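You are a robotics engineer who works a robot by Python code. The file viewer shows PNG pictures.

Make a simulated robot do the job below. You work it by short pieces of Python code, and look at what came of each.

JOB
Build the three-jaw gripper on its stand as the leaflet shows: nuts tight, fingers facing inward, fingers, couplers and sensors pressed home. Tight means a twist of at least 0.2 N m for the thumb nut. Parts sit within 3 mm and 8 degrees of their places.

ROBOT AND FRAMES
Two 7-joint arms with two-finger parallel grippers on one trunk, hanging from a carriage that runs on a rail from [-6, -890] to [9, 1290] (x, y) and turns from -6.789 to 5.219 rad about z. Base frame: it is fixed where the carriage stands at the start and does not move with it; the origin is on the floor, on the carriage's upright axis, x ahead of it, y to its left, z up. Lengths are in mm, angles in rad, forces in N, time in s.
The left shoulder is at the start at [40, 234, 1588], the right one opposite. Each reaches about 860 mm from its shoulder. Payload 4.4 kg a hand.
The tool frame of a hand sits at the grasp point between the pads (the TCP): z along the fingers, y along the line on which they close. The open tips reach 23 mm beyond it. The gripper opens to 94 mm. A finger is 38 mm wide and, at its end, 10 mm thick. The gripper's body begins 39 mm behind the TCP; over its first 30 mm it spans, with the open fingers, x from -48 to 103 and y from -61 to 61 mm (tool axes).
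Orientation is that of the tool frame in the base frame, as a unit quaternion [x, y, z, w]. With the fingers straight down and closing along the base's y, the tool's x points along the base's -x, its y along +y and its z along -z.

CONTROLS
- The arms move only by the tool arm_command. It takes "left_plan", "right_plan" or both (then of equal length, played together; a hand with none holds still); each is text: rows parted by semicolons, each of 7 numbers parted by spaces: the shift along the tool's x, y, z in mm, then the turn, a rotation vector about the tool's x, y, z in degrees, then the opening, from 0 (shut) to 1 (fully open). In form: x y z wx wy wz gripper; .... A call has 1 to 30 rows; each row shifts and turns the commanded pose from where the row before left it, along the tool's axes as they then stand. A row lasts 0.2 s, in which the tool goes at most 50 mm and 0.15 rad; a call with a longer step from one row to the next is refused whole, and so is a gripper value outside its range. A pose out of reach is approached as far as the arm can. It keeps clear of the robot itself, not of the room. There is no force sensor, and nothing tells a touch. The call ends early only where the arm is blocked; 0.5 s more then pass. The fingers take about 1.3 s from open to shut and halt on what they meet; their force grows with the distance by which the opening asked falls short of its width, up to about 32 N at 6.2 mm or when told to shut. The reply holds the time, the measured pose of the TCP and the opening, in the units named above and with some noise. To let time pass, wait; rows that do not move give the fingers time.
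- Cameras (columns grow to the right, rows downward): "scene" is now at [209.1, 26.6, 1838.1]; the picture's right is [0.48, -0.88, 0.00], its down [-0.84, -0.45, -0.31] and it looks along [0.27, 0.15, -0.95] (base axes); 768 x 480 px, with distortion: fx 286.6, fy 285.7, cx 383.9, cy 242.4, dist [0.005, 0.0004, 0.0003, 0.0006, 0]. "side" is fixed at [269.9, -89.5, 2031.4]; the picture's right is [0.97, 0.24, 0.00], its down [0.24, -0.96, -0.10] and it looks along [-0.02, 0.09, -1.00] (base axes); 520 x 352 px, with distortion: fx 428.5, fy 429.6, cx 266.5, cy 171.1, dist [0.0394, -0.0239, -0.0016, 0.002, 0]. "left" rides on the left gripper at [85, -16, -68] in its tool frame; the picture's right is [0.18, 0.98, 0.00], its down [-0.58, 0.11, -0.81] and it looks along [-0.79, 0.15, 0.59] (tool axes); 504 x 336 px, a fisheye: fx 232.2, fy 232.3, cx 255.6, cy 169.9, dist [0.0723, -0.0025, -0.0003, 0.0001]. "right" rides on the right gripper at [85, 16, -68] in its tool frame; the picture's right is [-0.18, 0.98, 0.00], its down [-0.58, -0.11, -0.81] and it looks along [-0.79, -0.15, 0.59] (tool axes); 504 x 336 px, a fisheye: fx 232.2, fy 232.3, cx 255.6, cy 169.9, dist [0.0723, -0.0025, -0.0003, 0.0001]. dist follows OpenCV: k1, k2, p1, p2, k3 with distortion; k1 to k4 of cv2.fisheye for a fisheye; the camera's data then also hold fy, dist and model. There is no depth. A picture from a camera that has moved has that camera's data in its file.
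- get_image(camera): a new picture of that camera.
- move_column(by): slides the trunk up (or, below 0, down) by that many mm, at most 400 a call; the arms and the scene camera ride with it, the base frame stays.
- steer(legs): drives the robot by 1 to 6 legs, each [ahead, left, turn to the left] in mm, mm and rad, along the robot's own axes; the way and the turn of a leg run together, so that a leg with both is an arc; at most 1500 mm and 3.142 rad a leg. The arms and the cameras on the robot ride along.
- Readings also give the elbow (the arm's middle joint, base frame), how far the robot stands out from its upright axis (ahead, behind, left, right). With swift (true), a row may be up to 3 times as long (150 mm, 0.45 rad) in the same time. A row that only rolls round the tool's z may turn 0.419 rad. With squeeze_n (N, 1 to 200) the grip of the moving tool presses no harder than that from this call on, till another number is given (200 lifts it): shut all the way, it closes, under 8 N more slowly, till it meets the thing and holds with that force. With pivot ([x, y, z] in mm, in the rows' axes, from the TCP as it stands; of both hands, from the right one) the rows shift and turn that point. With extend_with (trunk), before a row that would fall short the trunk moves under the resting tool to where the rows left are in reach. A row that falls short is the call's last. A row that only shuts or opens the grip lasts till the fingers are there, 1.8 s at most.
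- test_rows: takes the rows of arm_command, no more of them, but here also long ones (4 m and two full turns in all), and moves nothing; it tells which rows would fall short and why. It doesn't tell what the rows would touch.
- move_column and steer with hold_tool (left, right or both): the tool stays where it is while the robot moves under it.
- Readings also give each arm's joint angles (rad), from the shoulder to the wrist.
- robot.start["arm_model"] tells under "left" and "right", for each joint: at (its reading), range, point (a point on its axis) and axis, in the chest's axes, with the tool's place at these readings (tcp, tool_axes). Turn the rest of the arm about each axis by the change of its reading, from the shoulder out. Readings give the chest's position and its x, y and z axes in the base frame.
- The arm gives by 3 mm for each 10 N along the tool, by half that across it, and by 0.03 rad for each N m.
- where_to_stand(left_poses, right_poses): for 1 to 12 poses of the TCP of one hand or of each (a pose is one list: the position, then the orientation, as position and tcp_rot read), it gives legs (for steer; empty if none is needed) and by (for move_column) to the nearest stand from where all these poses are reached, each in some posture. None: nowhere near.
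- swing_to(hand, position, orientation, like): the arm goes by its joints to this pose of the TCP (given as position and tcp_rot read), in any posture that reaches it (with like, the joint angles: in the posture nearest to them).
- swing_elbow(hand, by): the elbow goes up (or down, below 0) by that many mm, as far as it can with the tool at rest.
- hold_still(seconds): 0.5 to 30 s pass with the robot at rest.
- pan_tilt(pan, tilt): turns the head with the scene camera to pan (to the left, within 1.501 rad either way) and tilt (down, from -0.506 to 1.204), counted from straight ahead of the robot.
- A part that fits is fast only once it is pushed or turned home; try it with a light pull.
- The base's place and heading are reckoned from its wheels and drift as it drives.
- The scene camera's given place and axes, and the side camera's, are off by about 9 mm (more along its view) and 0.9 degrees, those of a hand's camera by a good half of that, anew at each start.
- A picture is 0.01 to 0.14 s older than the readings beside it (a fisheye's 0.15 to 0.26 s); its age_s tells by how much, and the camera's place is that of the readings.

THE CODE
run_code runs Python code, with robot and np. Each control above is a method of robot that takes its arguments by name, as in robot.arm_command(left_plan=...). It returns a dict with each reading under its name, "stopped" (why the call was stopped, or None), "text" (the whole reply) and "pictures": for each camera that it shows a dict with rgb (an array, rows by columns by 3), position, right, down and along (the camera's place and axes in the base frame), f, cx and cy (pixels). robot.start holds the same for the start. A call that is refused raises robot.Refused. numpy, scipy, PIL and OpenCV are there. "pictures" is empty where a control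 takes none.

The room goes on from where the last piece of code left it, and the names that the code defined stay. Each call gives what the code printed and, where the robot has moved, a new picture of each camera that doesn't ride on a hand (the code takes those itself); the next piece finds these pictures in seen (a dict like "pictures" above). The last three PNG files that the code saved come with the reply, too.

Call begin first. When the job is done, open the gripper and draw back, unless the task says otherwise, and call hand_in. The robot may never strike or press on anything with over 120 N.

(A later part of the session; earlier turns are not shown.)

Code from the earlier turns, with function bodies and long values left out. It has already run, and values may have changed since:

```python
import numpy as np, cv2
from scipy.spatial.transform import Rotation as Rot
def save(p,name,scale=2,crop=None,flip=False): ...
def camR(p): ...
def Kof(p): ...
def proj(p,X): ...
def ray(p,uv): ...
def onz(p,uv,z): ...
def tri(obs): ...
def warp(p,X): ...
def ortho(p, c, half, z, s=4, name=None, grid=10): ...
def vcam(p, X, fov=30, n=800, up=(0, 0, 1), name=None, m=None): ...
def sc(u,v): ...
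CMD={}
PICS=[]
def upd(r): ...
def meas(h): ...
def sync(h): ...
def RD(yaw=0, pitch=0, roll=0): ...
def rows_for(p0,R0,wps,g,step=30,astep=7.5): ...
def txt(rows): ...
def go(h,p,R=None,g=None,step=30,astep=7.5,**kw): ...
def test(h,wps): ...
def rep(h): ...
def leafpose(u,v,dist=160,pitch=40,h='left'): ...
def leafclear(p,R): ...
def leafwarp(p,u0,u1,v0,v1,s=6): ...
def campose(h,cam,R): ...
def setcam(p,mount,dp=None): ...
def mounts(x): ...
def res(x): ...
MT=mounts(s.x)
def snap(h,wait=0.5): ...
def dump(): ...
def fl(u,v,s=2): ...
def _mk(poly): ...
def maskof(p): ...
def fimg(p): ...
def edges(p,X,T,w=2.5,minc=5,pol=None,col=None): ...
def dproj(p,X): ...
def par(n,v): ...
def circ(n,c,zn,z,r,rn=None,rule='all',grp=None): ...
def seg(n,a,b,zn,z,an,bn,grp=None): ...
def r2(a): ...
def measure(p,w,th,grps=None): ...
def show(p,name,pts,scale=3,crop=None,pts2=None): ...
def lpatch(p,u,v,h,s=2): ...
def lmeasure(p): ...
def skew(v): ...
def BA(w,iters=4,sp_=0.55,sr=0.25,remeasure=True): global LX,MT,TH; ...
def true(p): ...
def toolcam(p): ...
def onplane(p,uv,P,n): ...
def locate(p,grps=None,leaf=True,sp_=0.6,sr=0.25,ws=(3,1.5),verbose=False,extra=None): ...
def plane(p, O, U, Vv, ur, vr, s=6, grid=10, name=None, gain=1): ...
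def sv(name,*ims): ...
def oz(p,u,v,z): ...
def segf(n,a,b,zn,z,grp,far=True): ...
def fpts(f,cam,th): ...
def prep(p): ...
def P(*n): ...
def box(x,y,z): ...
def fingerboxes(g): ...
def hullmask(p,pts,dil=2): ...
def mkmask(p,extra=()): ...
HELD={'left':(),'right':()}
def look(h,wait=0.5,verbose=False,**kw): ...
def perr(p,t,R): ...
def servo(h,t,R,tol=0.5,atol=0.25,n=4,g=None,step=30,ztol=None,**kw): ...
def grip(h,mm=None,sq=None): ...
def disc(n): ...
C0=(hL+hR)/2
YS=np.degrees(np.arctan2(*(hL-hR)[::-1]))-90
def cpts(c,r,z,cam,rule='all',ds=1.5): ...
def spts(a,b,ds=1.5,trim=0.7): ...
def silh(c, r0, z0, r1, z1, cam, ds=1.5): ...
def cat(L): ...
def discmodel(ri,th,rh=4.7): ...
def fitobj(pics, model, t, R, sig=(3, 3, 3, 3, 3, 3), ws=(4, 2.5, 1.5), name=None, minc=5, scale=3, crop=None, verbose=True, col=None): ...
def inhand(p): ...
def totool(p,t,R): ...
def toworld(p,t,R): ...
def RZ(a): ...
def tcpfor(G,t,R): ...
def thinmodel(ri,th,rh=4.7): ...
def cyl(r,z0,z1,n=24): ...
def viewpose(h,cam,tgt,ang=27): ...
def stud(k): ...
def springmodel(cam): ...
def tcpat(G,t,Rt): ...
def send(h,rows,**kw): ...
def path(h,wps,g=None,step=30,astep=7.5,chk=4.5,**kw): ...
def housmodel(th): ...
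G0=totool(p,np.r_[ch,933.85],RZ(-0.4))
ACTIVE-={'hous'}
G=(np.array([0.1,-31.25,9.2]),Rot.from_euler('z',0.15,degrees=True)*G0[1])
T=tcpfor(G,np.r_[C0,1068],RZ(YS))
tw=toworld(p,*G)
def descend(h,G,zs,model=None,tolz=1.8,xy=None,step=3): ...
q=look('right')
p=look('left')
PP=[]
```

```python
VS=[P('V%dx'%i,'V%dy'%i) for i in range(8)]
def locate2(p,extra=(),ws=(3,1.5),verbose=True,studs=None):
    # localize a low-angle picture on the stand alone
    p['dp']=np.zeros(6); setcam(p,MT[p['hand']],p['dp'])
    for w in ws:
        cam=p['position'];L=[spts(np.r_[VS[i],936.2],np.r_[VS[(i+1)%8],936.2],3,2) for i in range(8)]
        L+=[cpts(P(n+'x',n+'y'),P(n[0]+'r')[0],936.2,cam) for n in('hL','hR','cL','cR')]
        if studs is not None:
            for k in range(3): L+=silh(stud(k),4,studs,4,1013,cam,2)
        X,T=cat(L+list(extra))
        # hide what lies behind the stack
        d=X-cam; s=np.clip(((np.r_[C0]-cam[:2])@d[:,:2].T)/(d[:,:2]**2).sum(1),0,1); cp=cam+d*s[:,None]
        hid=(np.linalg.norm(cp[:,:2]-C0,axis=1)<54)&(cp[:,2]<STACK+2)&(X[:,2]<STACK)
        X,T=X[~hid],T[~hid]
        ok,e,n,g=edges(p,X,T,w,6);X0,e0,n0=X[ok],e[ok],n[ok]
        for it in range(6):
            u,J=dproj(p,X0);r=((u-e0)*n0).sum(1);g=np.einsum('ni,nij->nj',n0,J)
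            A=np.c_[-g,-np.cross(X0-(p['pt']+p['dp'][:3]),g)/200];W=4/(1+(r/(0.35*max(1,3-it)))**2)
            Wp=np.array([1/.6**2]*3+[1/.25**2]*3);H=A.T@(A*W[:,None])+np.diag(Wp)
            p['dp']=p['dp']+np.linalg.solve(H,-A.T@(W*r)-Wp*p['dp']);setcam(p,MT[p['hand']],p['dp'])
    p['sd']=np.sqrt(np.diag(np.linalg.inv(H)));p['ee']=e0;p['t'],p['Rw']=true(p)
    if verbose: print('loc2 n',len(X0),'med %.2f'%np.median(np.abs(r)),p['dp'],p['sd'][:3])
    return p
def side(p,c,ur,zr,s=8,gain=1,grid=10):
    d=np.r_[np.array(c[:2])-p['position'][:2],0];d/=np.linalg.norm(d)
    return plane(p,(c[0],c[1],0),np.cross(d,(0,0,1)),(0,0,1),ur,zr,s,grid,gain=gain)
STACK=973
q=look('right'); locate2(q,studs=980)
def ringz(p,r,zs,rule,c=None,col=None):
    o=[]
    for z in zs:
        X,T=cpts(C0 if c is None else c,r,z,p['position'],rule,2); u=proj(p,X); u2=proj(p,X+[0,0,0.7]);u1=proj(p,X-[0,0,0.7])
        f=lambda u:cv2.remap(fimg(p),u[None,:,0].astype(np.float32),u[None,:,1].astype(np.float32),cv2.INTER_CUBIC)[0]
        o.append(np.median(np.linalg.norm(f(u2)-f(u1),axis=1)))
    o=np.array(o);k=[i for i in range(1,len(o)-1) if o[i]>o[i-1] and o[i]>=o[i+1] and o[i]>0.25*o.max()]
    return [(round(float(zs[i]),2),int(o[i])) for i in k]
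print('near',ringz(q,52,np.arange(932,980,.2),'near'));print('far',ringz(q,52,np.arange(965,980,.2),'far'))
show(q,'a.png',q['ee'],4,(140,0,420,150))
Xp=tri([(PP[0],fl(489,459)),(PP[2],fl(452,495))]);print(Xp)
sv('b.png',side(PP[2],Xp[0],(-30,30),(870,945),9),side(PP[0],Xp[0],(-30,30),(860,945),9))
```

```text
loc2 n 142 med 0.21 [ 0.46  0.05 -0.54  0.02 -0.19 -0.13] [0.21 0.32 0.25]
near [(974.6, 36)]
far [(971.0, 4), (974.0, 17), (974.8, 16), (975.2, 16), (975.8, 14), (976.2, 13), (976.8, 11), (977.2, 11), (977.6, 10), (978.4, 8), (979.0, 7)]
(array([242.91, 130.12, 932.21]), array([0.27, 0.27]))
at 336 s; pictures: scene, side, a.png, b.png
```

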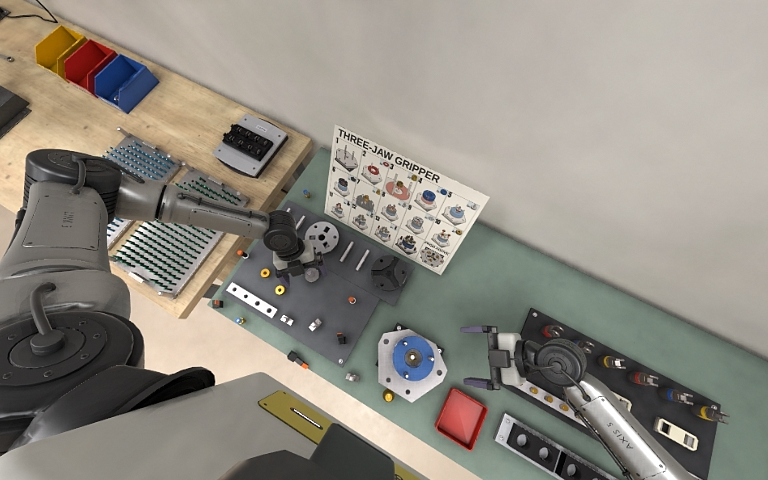

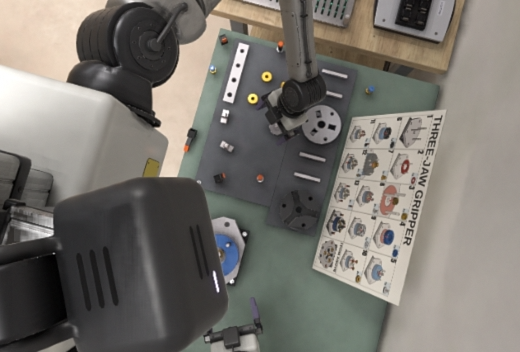

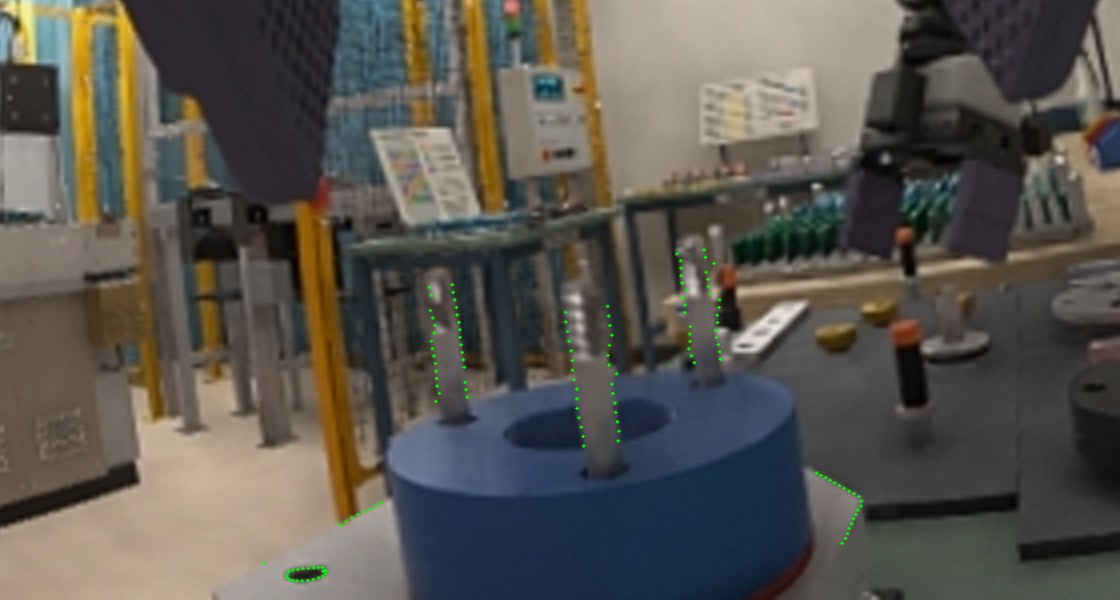

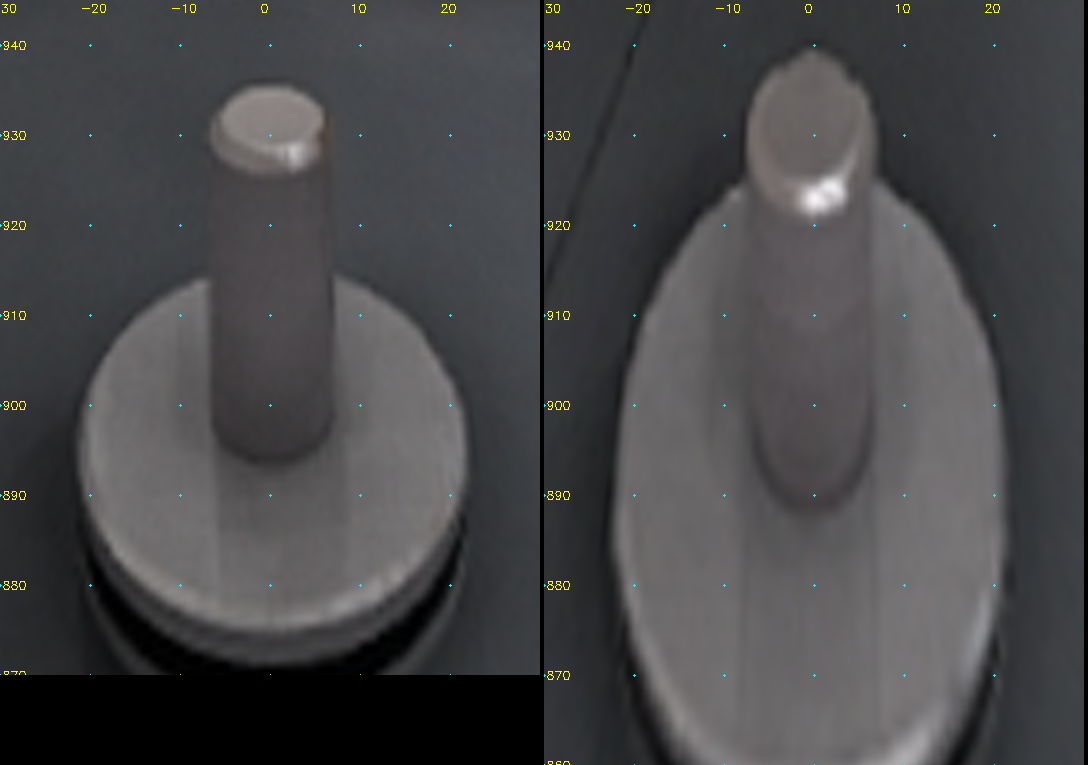

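```python
STACK=974.2
def pistonmodel(cam,rod=True):
    L=[cpts((0,0),20.6,-32,cam,'far',1.5),cpts((0,0),20.6,-44,cam,'near',1.5)]+silh((0,0),21,-43,21,-33,cam,1.5)
    X,T=cat(L)
    if rod:
        X2,T2=cat(silh((0,0),7,-31,7,-3,cam,1.5)+[cpts((0,0),5.6,0,cam,'far',1.0)]); X=np.r_[X,X2];T=np.r_[T,T2]
    return X,T
Pp=fitobj(PP,pistonmodel,Xp[0],RZ(0),sig=(3,3,3,.01,.01,.01),name='a.png',scale=4)
go('left',(Pp[0][0],Pp[0][1],985),RD(-90))
grip('left',30)
p=servo('left',(Pp[0][0],Pp[0][1],960),RD(-90),n=2)
p=servo('left',(Pp[0][0],Pp[0][1],936),RD(-90),n=2,step=6)
Pq=fitobj(p,pistonmodel,*Pp,sig=(2,2,.3,.01,.01,.01))
G0=totool(p,*Pq); print(G0[0])
grip('left',0,25)
go('left',CMD['left'][0]+[0,0,40],step=10)
p=look('left')
G=fitobj(inhand(p),pistonmodel,*G0,sig=(2,2,.4,1,1,.01),name='b.png',scale=5)
```

```text
fit t [243.11 130.67 932.21] drot [ 0. -0. -0.] n 393 med 0.30 sd [0.04 0.04 0.07] [0.01 0.01 0.01]
gap 29.8
 servo left err [-0.01 -0.62  1.68] rot [-0.33  0.26  0.1 ] sd [0.14 0.08 0.06]
 servo left err [ 0.24 -0.32  0.22] rot [ 0.46  0.08 -0.44] sd [0.15 0.08 0.07]
 servo left err [ 0.01  0.29 -0.19] rot [ 0.36  0.09 -0.44] sd [0.14 0.08 0.06]
 servo left err [ 0.01  0.55 -0.11] rot [-0.04 -0.13  0.05] sd [0.14 0.08 0.06]
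fit t [243.57 128.48 932.34] drot [ 0. -0.  0.] n 73 med 0.36 sd [0.07 0.19 0.28] [0.01 0.01 0.01]
[-2.73  0.44  3.56]
gap 13.2
fit t [-2.63  0.63  3.35] drot [0.19 0.57 0.  ] n 54 med 0.27 sd [0.56 0.49 0.36] [0.76 0.87 0.01]
at 348 s; pictures: scene, side, a.png, b.png
```

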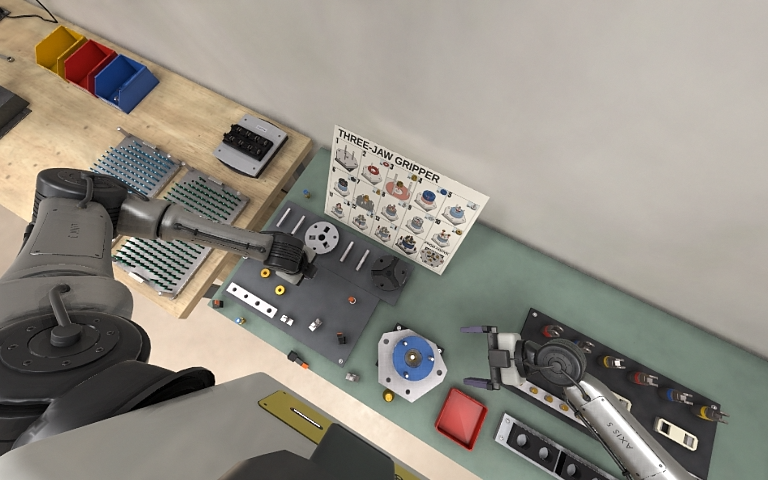

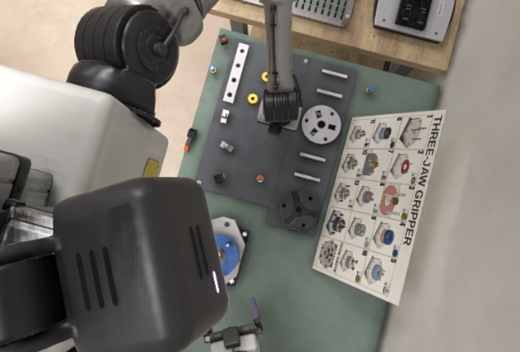

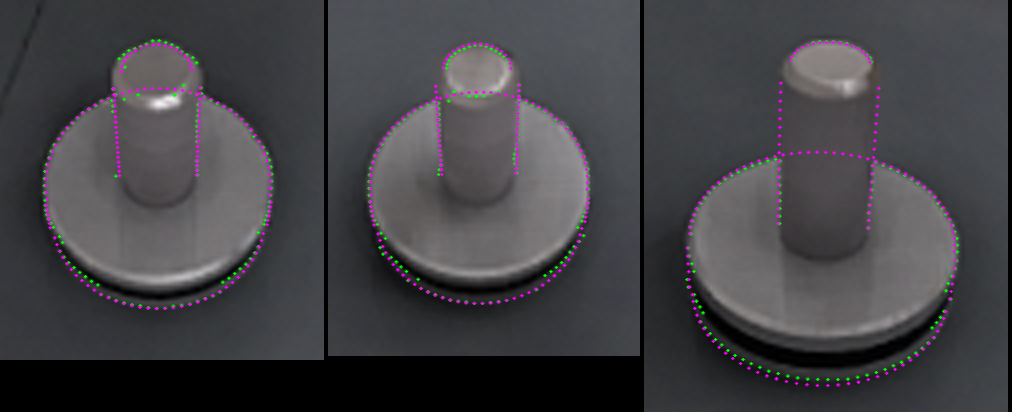

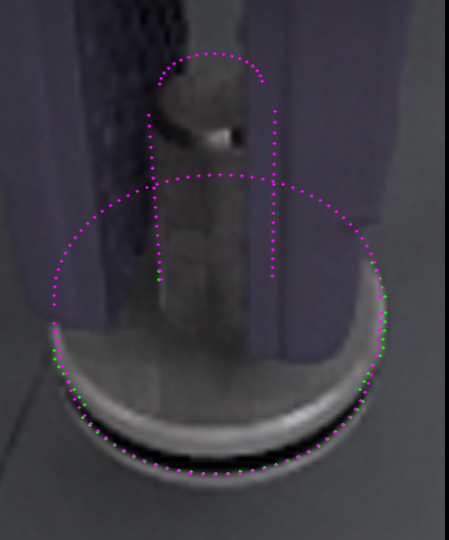

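```python
for pp in PP: print(ringz(pp,21,np.arange(884,904,.1),'near',Pp[0][:2]))
def pistonmodel(cam):
    return cat([cpts((0,0),20.6,-32,cam,'far',1.5),cpts((0,0),21,-36.3,cam,'near',1.2),cpts((0,0),21,-40.6,cam,'near',1.2),cpts((0,0),5.6,0,cam,'far',1.0)])
Pp=fitobj(PP,pistonmodel,*Pp,sig=(3,3,3,.01,.01,.01),ws=(1.5,1.2),name='a.png',scale=4)
pb=PICS[p['id']-1]; G0=totool(pb,*Pp); print(G0[0])
fitobj(inhand(pb),pistonmodel,*G0,sig=(2,2,.3,.1,.1,.01),ws=(1.5,1.2))
G=fitobj(inhand(p),pistonmodel,*G0,sig=(2,2,.3,.5,.5,.01),ws=(1.5,1.2),name='b.png',scale=5)
```

```text
[(892.3, 26), (892.7, 28), (896.1, 36), (896.5, 39), (896.9, 39), (897.4, 44), (897.7, 45), (898.1, 45), (898.5, 43), (898.8, 43), (899.1, 43), (899.6, 42), (903.6, 11), (903.8, 11)]
[(892.3, 23), (892.7, 23), (897.5, 48), (898.1, 48), (898.4, 50), (899.0, 53), (899.3, 52), (902.2, 14), (902.6, 15)]
[(889.9, 24), (892.6, 53), (896.2, 67), (897.8, 20), (899.4, 78)]
fit t [242.94 130.37 932.22] drot [ 0. -0. -0.] n 414 med 0.38 sd [0.05 0.05 0.08] [0.01 0.01 0.01]
[-0.84 -0.18  3.68]
fit t [-1.15  0.18  4.04] drot [ 0.01 -0.   -0.  ] n 106 med 0.31 sd [0.15 0.09 0.18] [0.09 0.1  0.01]
fit t [-0.43  0.15  3.62] drot [-0.03 -0.5  -0.  ] n 99 med 0.29 sd [0.29 0.26 0.27] [0.44 0.44 0.01]
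at 348 s; pictures: a.png, b.png
```

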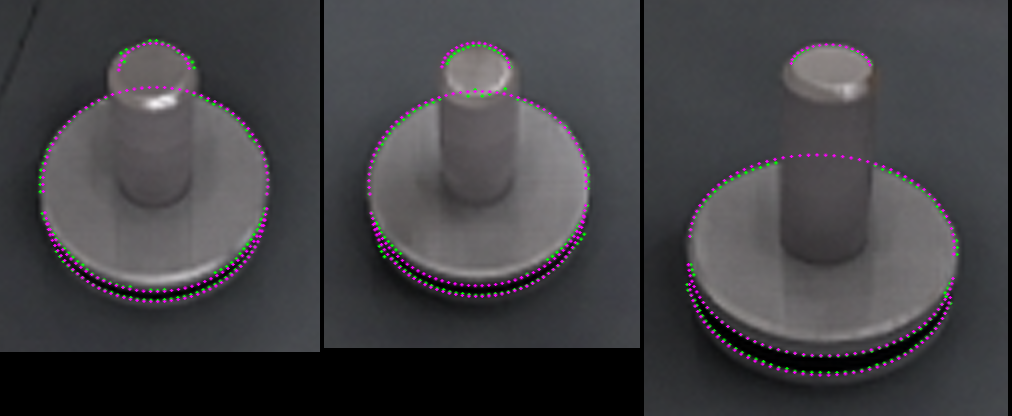

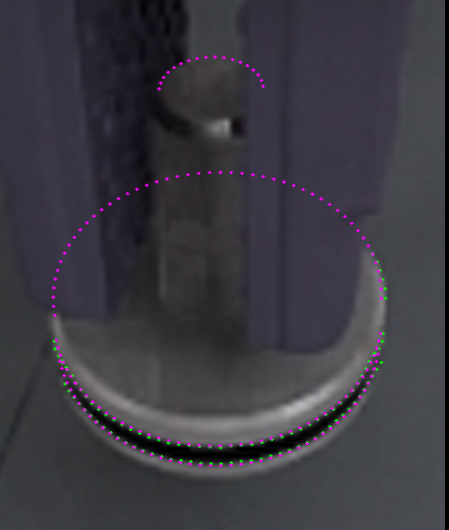

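```python
G=(np.array([-0.7,0.15,3.7]),G0[1])
HELD['left']=(G[0]+G[1].apply(cyl(22,-32,-44)),)
def stackmask(p,top):
    X=np.r_[C0,0]+cyl(53,936,top)
    m=hullmask(p,X,1)
    for k in range(3): m|=hullmask(p,np.r_[stud(k),0]+cyl(4.5,936,1016,8),1)
    return m
def look(h,wait=0.5,verbose=False,**kw):
    p=snap(h,wait); mkmask(p,HELD[h])
    if np.linalg.norm(p['position'][:2]-C0)<300: p['mask']=p['mask']|stackmask(p,STACK)
    locate(p,verbose=verbose,**kw); p['t'],p['Rw']=true(p); return p
def free(p):
    q=dict(p); q['mask']=p['gmask']; return q
go('left',(243,130,1085),RD(-90))
Rt=RD(-90)
go('left',*tcpat(G,np.r_[C0,1080],Rt))
p=servo('left',*tcpat(G,np.r_[C0,1045],Rt),n=2)
p=servo('left',*tcpat(G,np.r_[C0,1022],Rt),n=3,tol=0.35,step=6)
q=look('right'); q=locate2(free(q),studs=980)
tw=toworld(p,*G); print(tw[0]-np.r_[C0,0])
fitobj(q,pistonmodel,*tw,sig=(1,1,1,.1,.1,.01),ws=(1.5,1.2))
sv('a.png',show(p,None,None,4,(150,10,350,170)),side(q,C0,(-50,50),(950,1030),8))
```

```text
servo left err [ 2.29 -0.77  1.1 ] rot [-0.1  -0.11  0.13] sd [0.16 0.2  0.18]
 servo left err [0.48 0.5  1.03] rot [-0.04 -0.14  0.2 ] sd [0.16 0.2  0.17]
 servo left err [-0.92  0.63 -0.48] rot [-0.04 -0.11  0.18] sd [0.13 0.17 0.15]
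 servo left err [-0.01  1.07  0.37] rot [-0.05 -0.16  0.12] sd [0.13 0.17 0.15]
 servo left err [ 0.22  0.21 -0.23] rot [ 0.08  0.22 -0.13] sd [0.13 0.17 0.15]
loc2 n 140 med 0.17 [ 0.52  0.17 -0.55 -0.01 -0.16 -0.13] [0.21 0.32 0.25]
[   0.2     0.21 1021.77]
fit t [ 183.   -229.09 1021.67] drot [-0.01 -0.03 -0.  ] n 127 med 0.31 sd [0.36 0.63 0.18] [0.1  0.1  0.01]
at 359 s; pictures: scene, side, a.png
```

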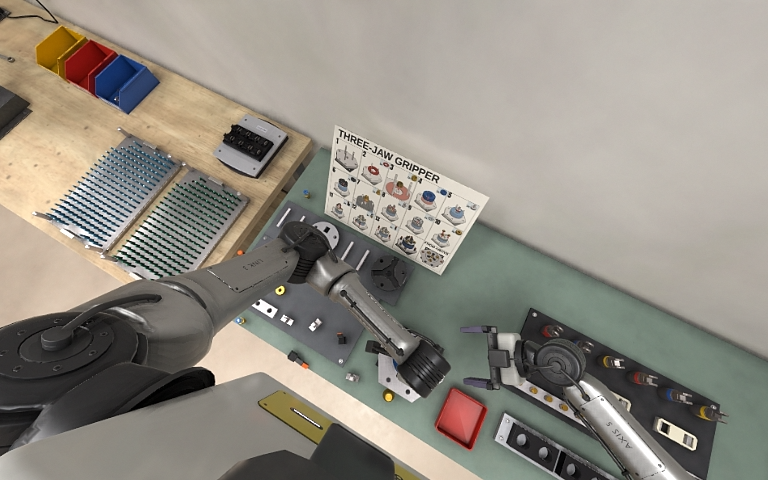

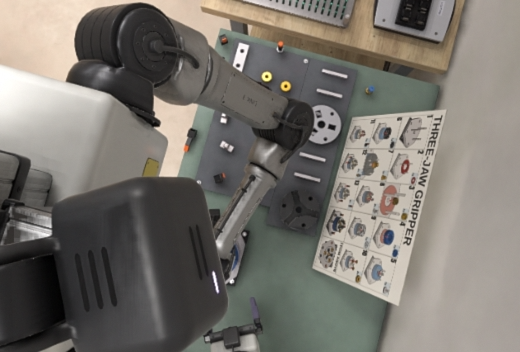

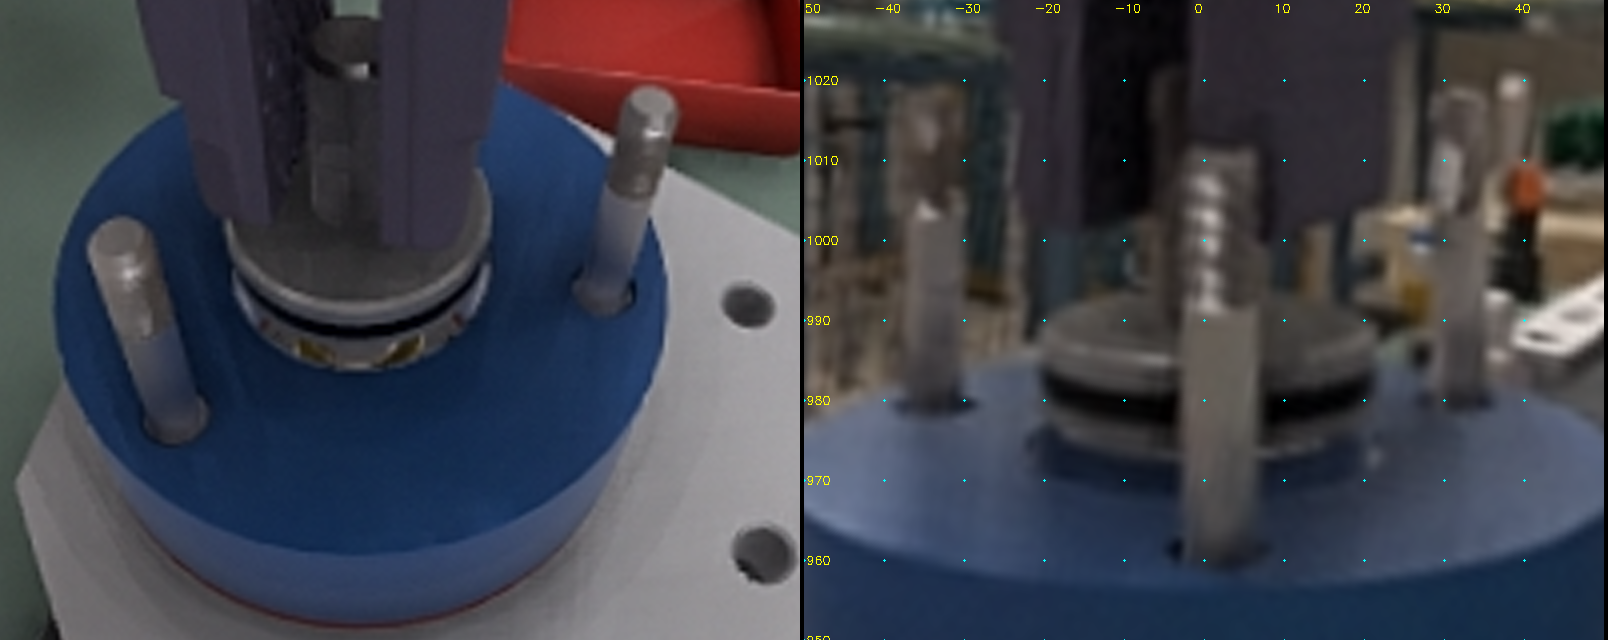

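```python
p=descend('left',G,[1013,1004,1000,997.5],None,step=2,tolz=1.5)
q=look('right'); q=locate2(free(q),studs=980)
sv('a.png',show(p,None,None,4,(150,10,350,170)),side(q,C0,(-50,50),(950,1030),8))
```

```text
aim 1013 obj [   0.36   -0.02 1013.2 ] [ 0.1   0.34 -0.16] lag -0.07
aim 1004 obj [  -0.04   -0.31 1004.1 ] [ 0.09  0.32 -0.15] lag 0.02
aim 1000 obj [  0.08  -0.4  999.85] [ 0.15  0.33 -0.23] lag -0.13
aim 997.5 obj [ -0.03   0.04 998.39] [-0.03  0.32 -0.14] lag 0.76
loc2 n 133 med 0.19 [ 0.58  0.18 -0.56 -0.02 -0.14 -0.14] [0.21 0.34 0.25]
at 366 s; pictures: scene, side, a.png
```

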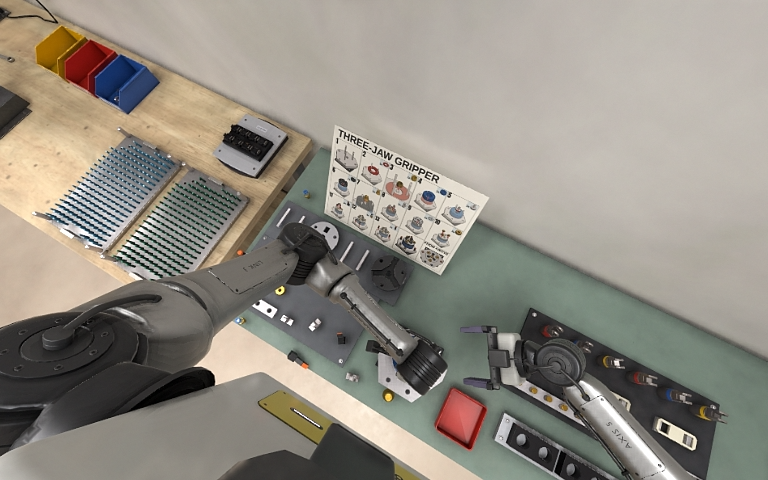

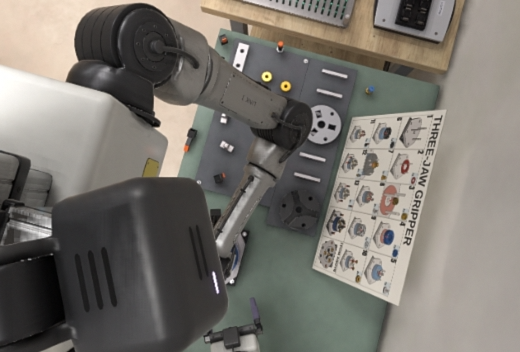

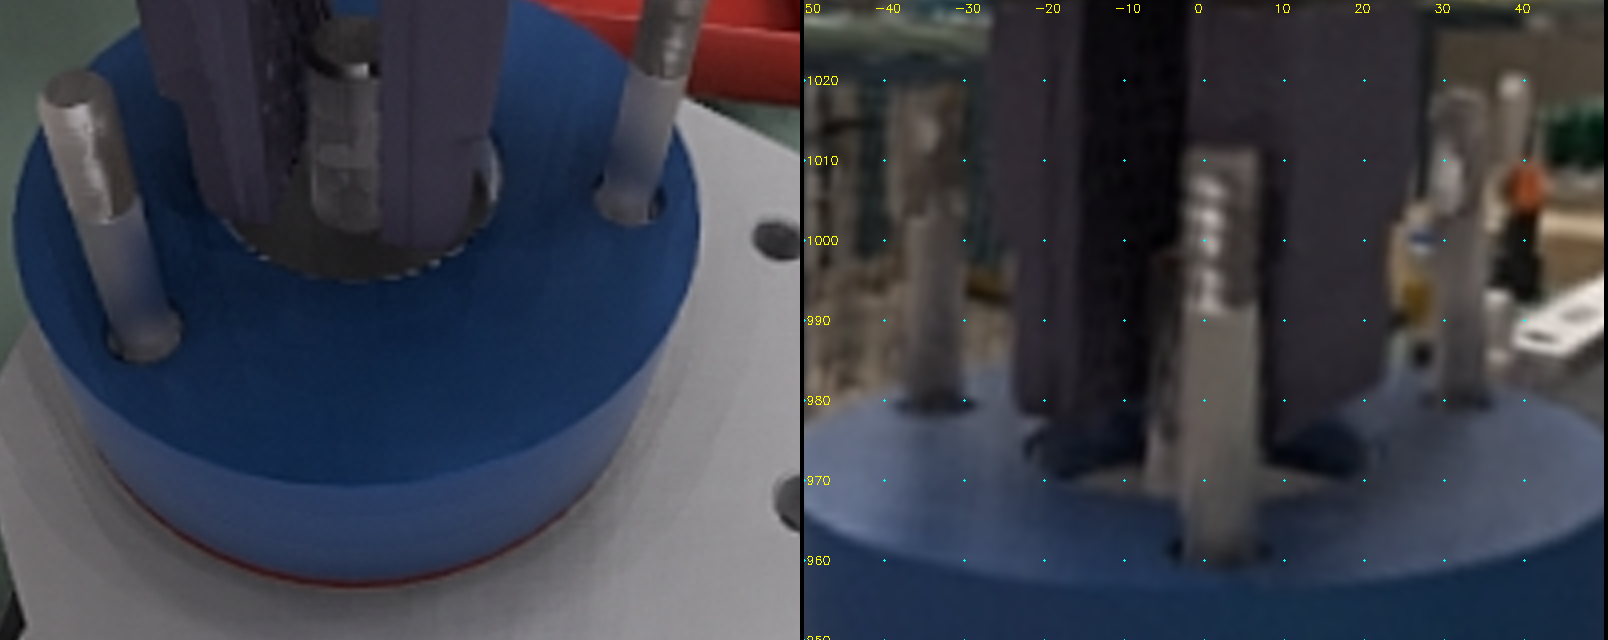

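```python
grip('left',26,200); HELD['left']=()
go('left',CMD['left'][0]+[0,0,60],step=12)
p=look('left'); q=look('right'); q=locate2(free(q),studs=980)
sv('a.png',show(p,None,None,4,(150,0,350,160)),side(q,C0,(-50,50),(950,1030),8))
go('left',(340,-70,1060),RD(-90),g=1)
GP=[]
for w in [((355,-70,985),RD(-90,0)),((350,-70,985),RD(-90,-18)),((345,-70,985),RD(0,-10)),((340,-70,985),RD(-45,20))]:
    go('left',*w); GP.append(look('left',verbose=True))
cu=disc('guid')[0]
def gam(a,g=2): return (255*np.clip(a/255.*1.6,0,1)**(1/g)).astype(np.uint8)
sv('b.png',gam(ortho(GP[1],cu,58,922,6.5)),gam(ortho(GP[2],cu,58,922,6.5)))
save(gam(GP[3]['rgb']),'c.png',4,(100,0,400,180),flip=True)
```

```text
gap 26.1
loc2 n 137 med 0.22 [ 0.37  0.04 -0.56  0.02 -0.21 -0.22] [0.21 0.32 0.25]
loc left 168 n 150 leaf 2 med 0.17 dp [ 0.08 -0.29 -0.16  0.02 -0.07 -0.3 ] sd [0.1 0.1 0.1]
loc left 169 n 170 leaf 0 med 0.13 dp [-0.23  0.13 -0.05  0.04 -0.21 -0.24] sd [0.1  0.13 0.16]
loc left 170 n 180 leaf 0 med 0.22 dp [ 0.36  0.27  0.05  0.09  0.01 -0.35] sd [0.15 0.1  0.18]
loc left 171 n 109 leaf 5 med 0.12 dp [ 0.27 -0.66  0.57 -0.1   0.23 -0.03] sd [0.11 0.1  0.07]
at 381 s; pictures: scene, side, a.png, b.png, c.png
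```

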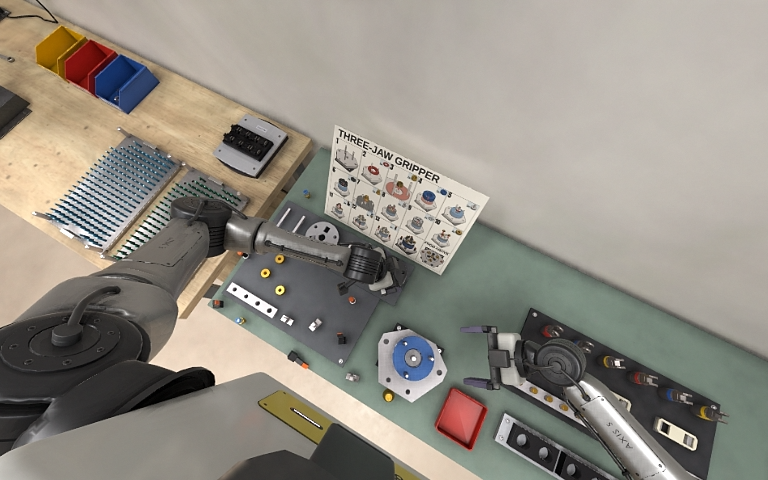

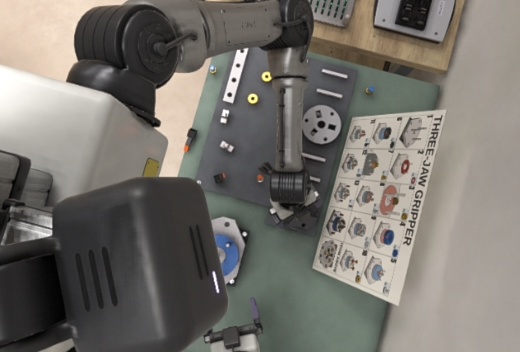

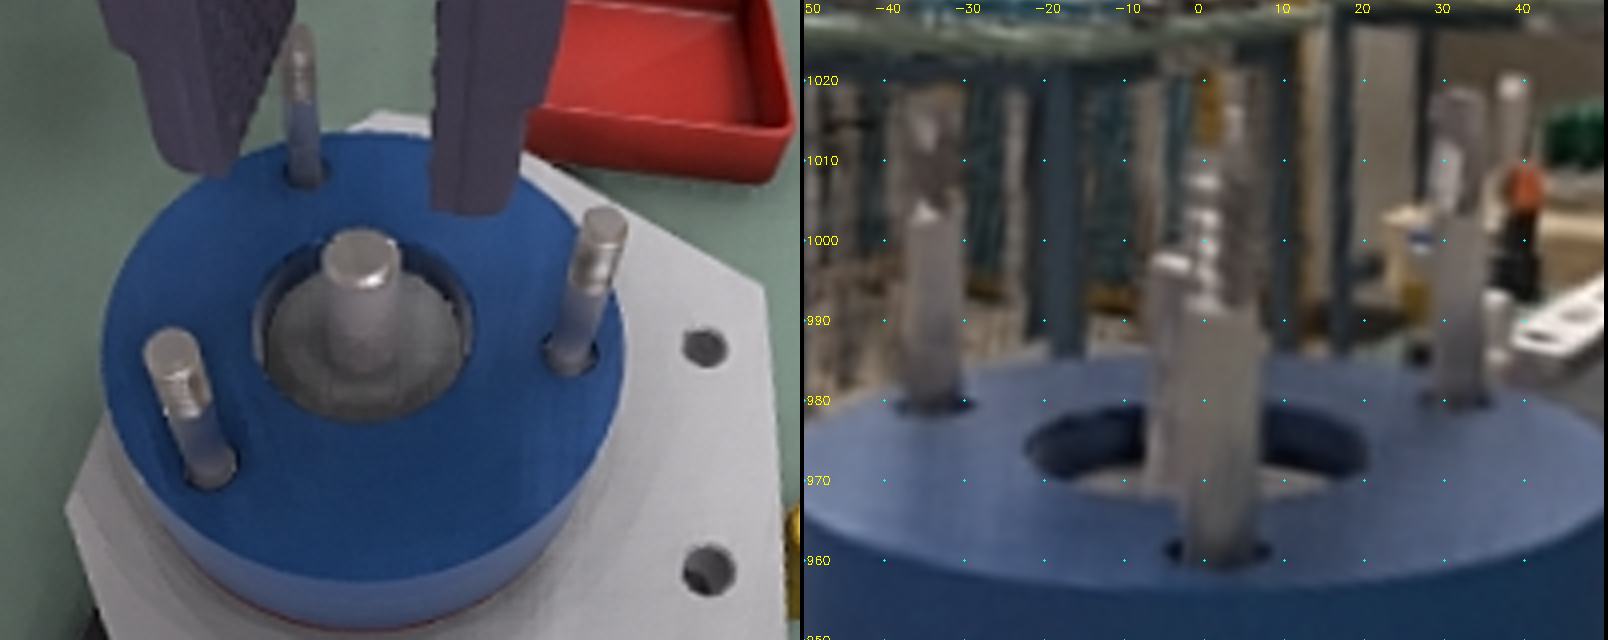

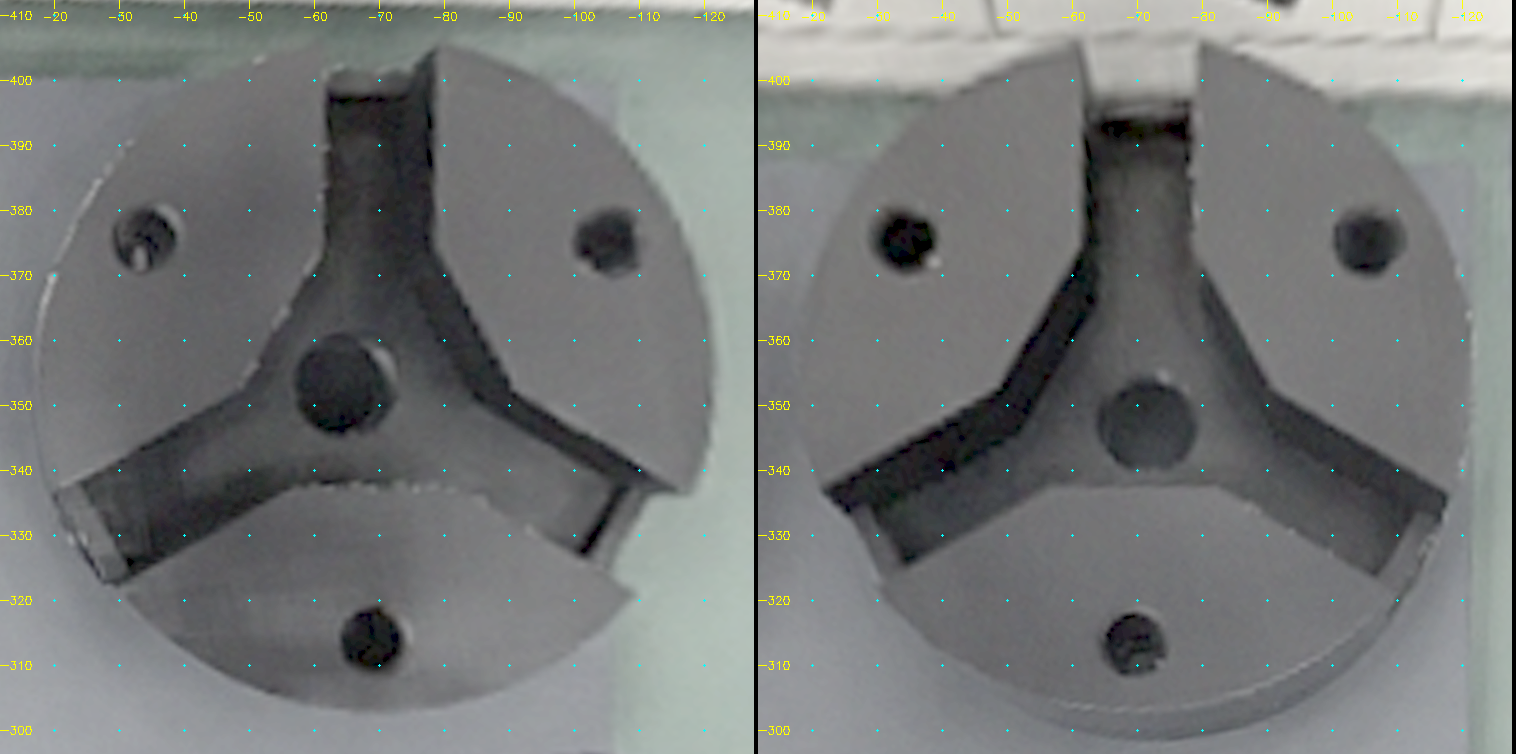

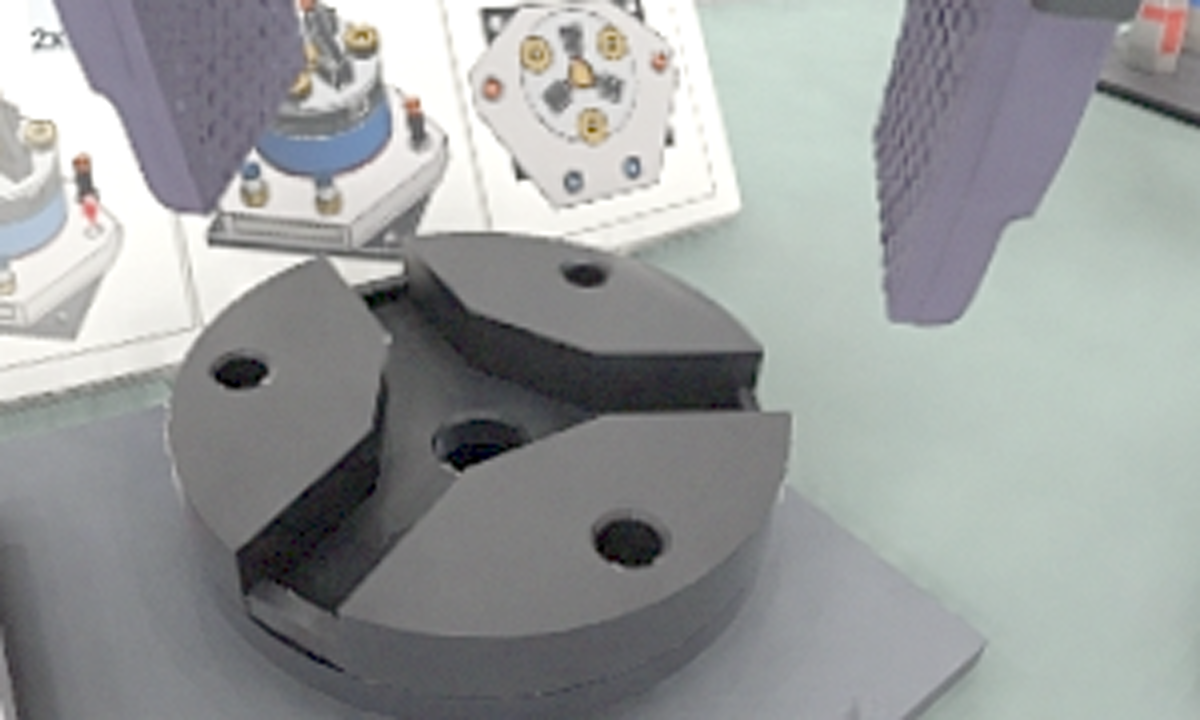

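```python
def guidemodel(cam,bottom=True):
    L=[]
    for k in range(3):
        Rk=r2(180+120*k); L.append(cpts(Rk@(41,0),4.6,0,cam))
        a=[r2(180+120*k-60)@(51.3,8.3),r2(180+120*k-60)@(19.6,8.3),r2(180+120*k+60)@(19.6,-8.3),r2(180+120*k+60)@(51.3,-8.3)]
        L+=[spts(np.r_[a[i],0],np.r_[a[i+1],0],2,1.2) for i in range(3)]
    X,T=cpts((0,0),52,0,cam,'far',2.5); an=(np.degrees(np.arctan2(X[:,1],X[:,0]))+60)%120-60; k=np.abs(an)>11; L.append((X[k],T[k]))
    if bottom: L.append(cpts((0,0),52,-22,cam,'near',2.5))
    return cat(L)
Gu=fitobj(GP,guidemodel,np.r_[cu,922.07],RZ(-0.4),minc=3,name='a.png',scale=2)
go('left',(cu[0]-34.5,cu[1],975),RD(-90))
grip('left',40.5,200)
p=servo('left',(cu[0]-34.5,cu[1],950),RD(-90.4),n=3)
p=servo('left',(cu[0]-34.5,cu[1],935),RD(-90.4),n=1,step=3)
save(gam(p['rgb']),'b.png',flip=True)
```

```text
fit t [354.68 -69.69 922.15] drot [-0.1  -0.12  0.  ] n 1073 med 0.32 sd [0.03 0.03 0.04] [0.07 0.07 0.04]
gap 40.4
 servo left err [ 0.67 -0.66 -2.14] rot [0.21 0.26 0.03] sd [0.12 0.14 0.15]
 servo left err [ 0.46 -0.64  0.69] rot [-0.03  0.18 -0.24] sd [0.11 0.14 0.15]
 servo left err [-0.21  0.34 -0.32] rot [ 0.03  0.12 -0.21] sd [0.12 0.14 0.16]
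 servo left err [-1.17 -0.52  0.35] rot [-0.02  0.13 -0.26] sd [0.1  0.13 0.13]
at 390 s; pictures: scene, side, a.png, b.png
```

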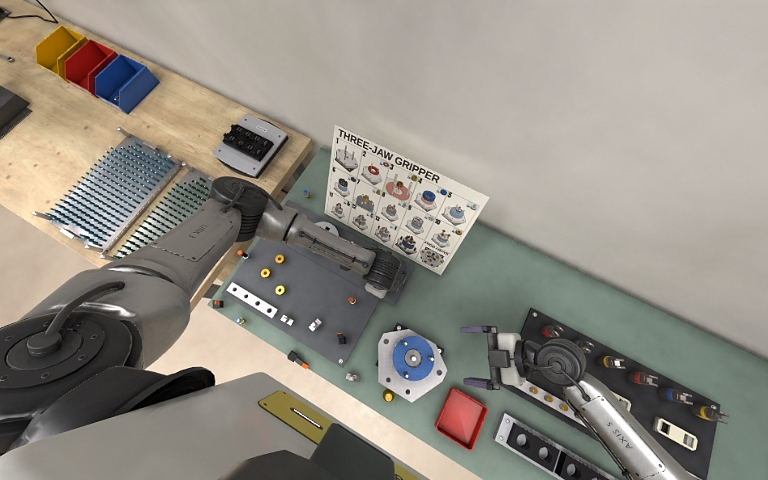

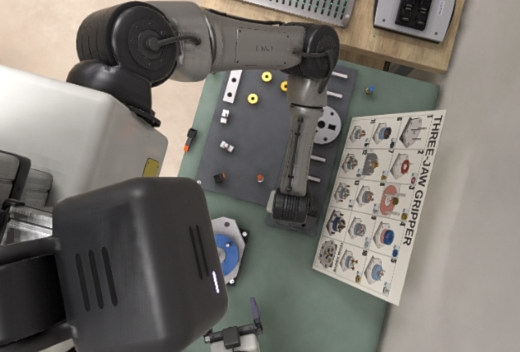

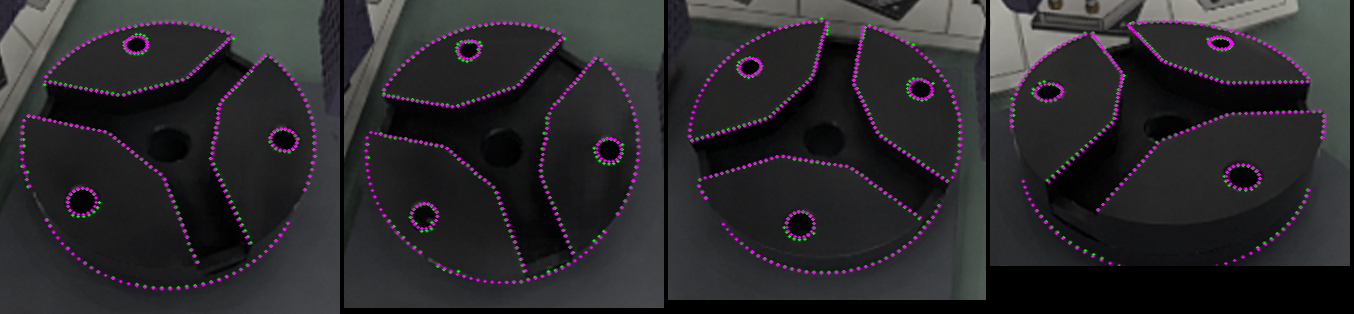

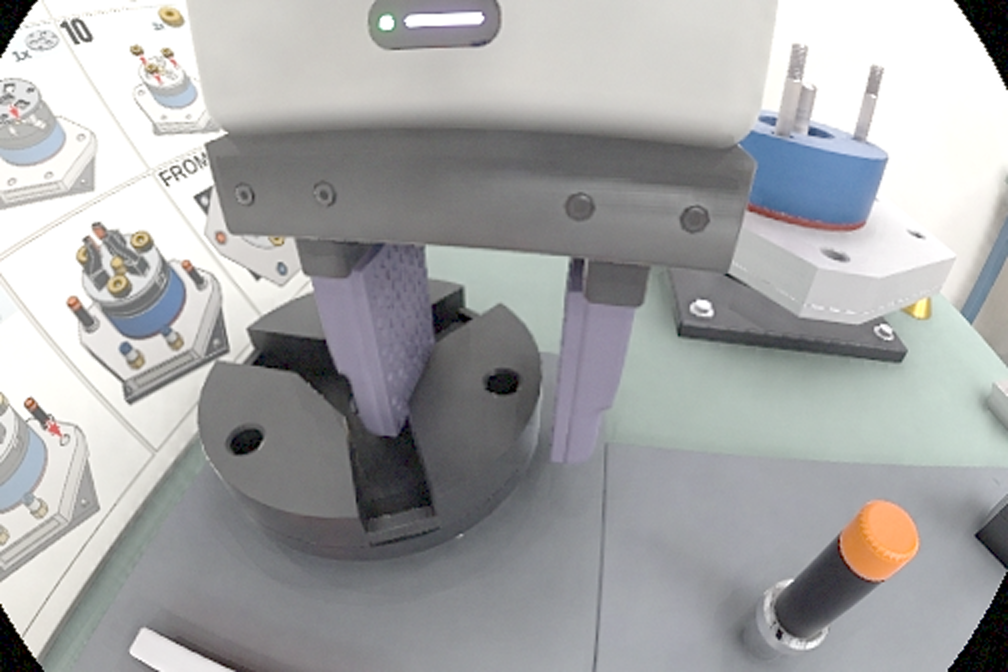

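```python
go('left',CMD['left'][0]+[1.0,0.3,-0.5])
p=look('left')
G0=totool(p,*Gu); print(G0[0])
Gb=fitobj(inhand(p),guidemodel,*G0,minc=3)
ACTIVE-={'guid'}
grip('left',0,200)
go('left',CMD['left'][0]+[0,0,25],step=8,chk=6)
p=look('left'); rep('left')
G=fitobj(inhand(p),guidemodel,*G0,minc=3,name='a.png',scale=4)
```

```text
[-0.18 34.04 12.3 ]
fit t [-0.69 34.42 12.72] drot [-0.02 -0.68  0.45] n 189 med 0.29 sd [0.08 0.07 0.1 ] [0.11 0.15 0.1 ]
gap 34.8
left pos [319.5 -68.8 958.8] err [-1.4   0.44 -0.7 ] rot err [-0.16  0.   -0.17] gap 34.8 q [0.768, 0.541, -1.721, 1.82, 0.723, -1.26, -0.105] chest z 1486.9
fit t [-0.83 34.98 12.77] drot [ 0.02 -0.72  0.55] n 182 med 0.24 sd [0.08 0.07 0.1 ] [0.11 0.15 0.09]
at 394 s; pictures: scene, side, a.png
```

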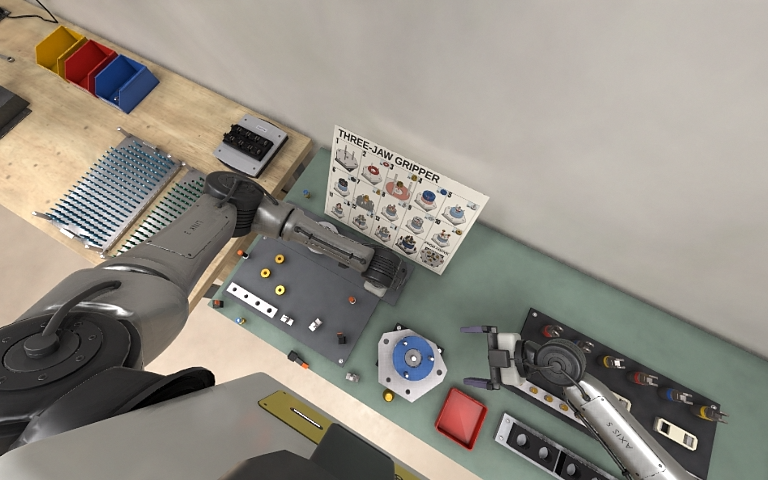

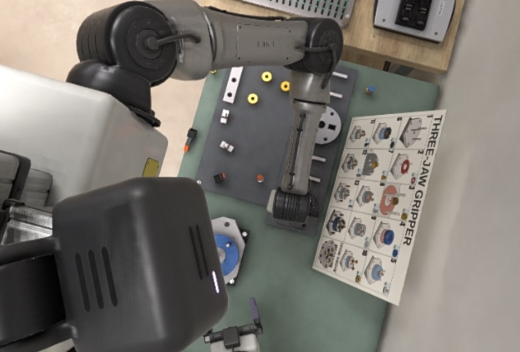

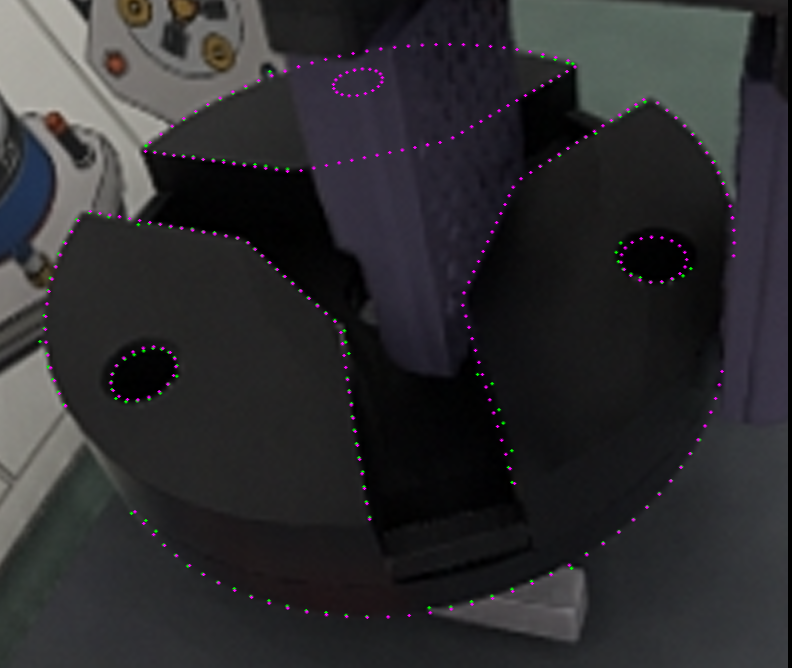

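```python
G=(np.array([-0.4,34.75,12.4]),Rot.from_euler('z',0.2,degrees=True)*G0[1])
HELD['left']=(G[0]+G[1].apply(cyl(53,0,-22)),)
go('left',CMD['left'][0]+[-10,0,108],step=20,chk=6)
T=tcpfor(G,np.r_[C0,1054],RZ(YS)); print(T[0],test('left',[T,tcpfor(G,np.r_[C0,996],RZ(YS))]))
p=servo('left',*T,n=2,step=20)
fitobj(inhand(p),guidemodel,*G,minc=3)
p=servo('left',*tcpfor(G,np.r_[C0,1042],RZ(YS)),n=4,tol=0.4,step=6)
q=look('right'); q=locate2(free(q),studs=980)
tw=toworld(p,*G); print('guide',tw[0]-np.r_[C0,0],tw[1].as_euler('xyz',degrees=True))
show(p,'a.png',p['ee'],2);sv('b.png',side(q,C0,(-65,65),(950,1050),8))
```

```text
[ 148.59 -230.66 1066.54] every row is in reach
 servo left err [-0.54  0.16  0.77] rot [-0.29 -0.14 -0.01] sd [0.18 0.2  0.22]
 servo left err [-0.54 -0.08 -0.89] rot [ 0.31  0.29 -0.09] sd [0.18 0.21 0.22]
fit t [-0.75 34.92 12.67] drot [-0.05 -0.8   0.28] n 177 med 0.26 sd [0.08 0.07 0.1 ] [0.12 0.16 0.09]
 servo left err [ 0.91  0.01 -0.16] rot [ 0.24  0.33 -0.06] sd [0.16 0.19 0.2 ]
 servo left err [ 0.37  0.33 -0.33] rot [-0.05 -0.08 -0.02] sd [0.16 0.19 0.2 ]
loc2 n 127 med 0.23 [ 0.39  0.24 -0.62 -0.01 -0.18 -0.15] [0.22 0.33 0.25]
guide [   0.39    0.31 1041.72] [-0.05 -0.08 -0.46]
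at 404 s; pictures: scene, side, a.png, b.png
```

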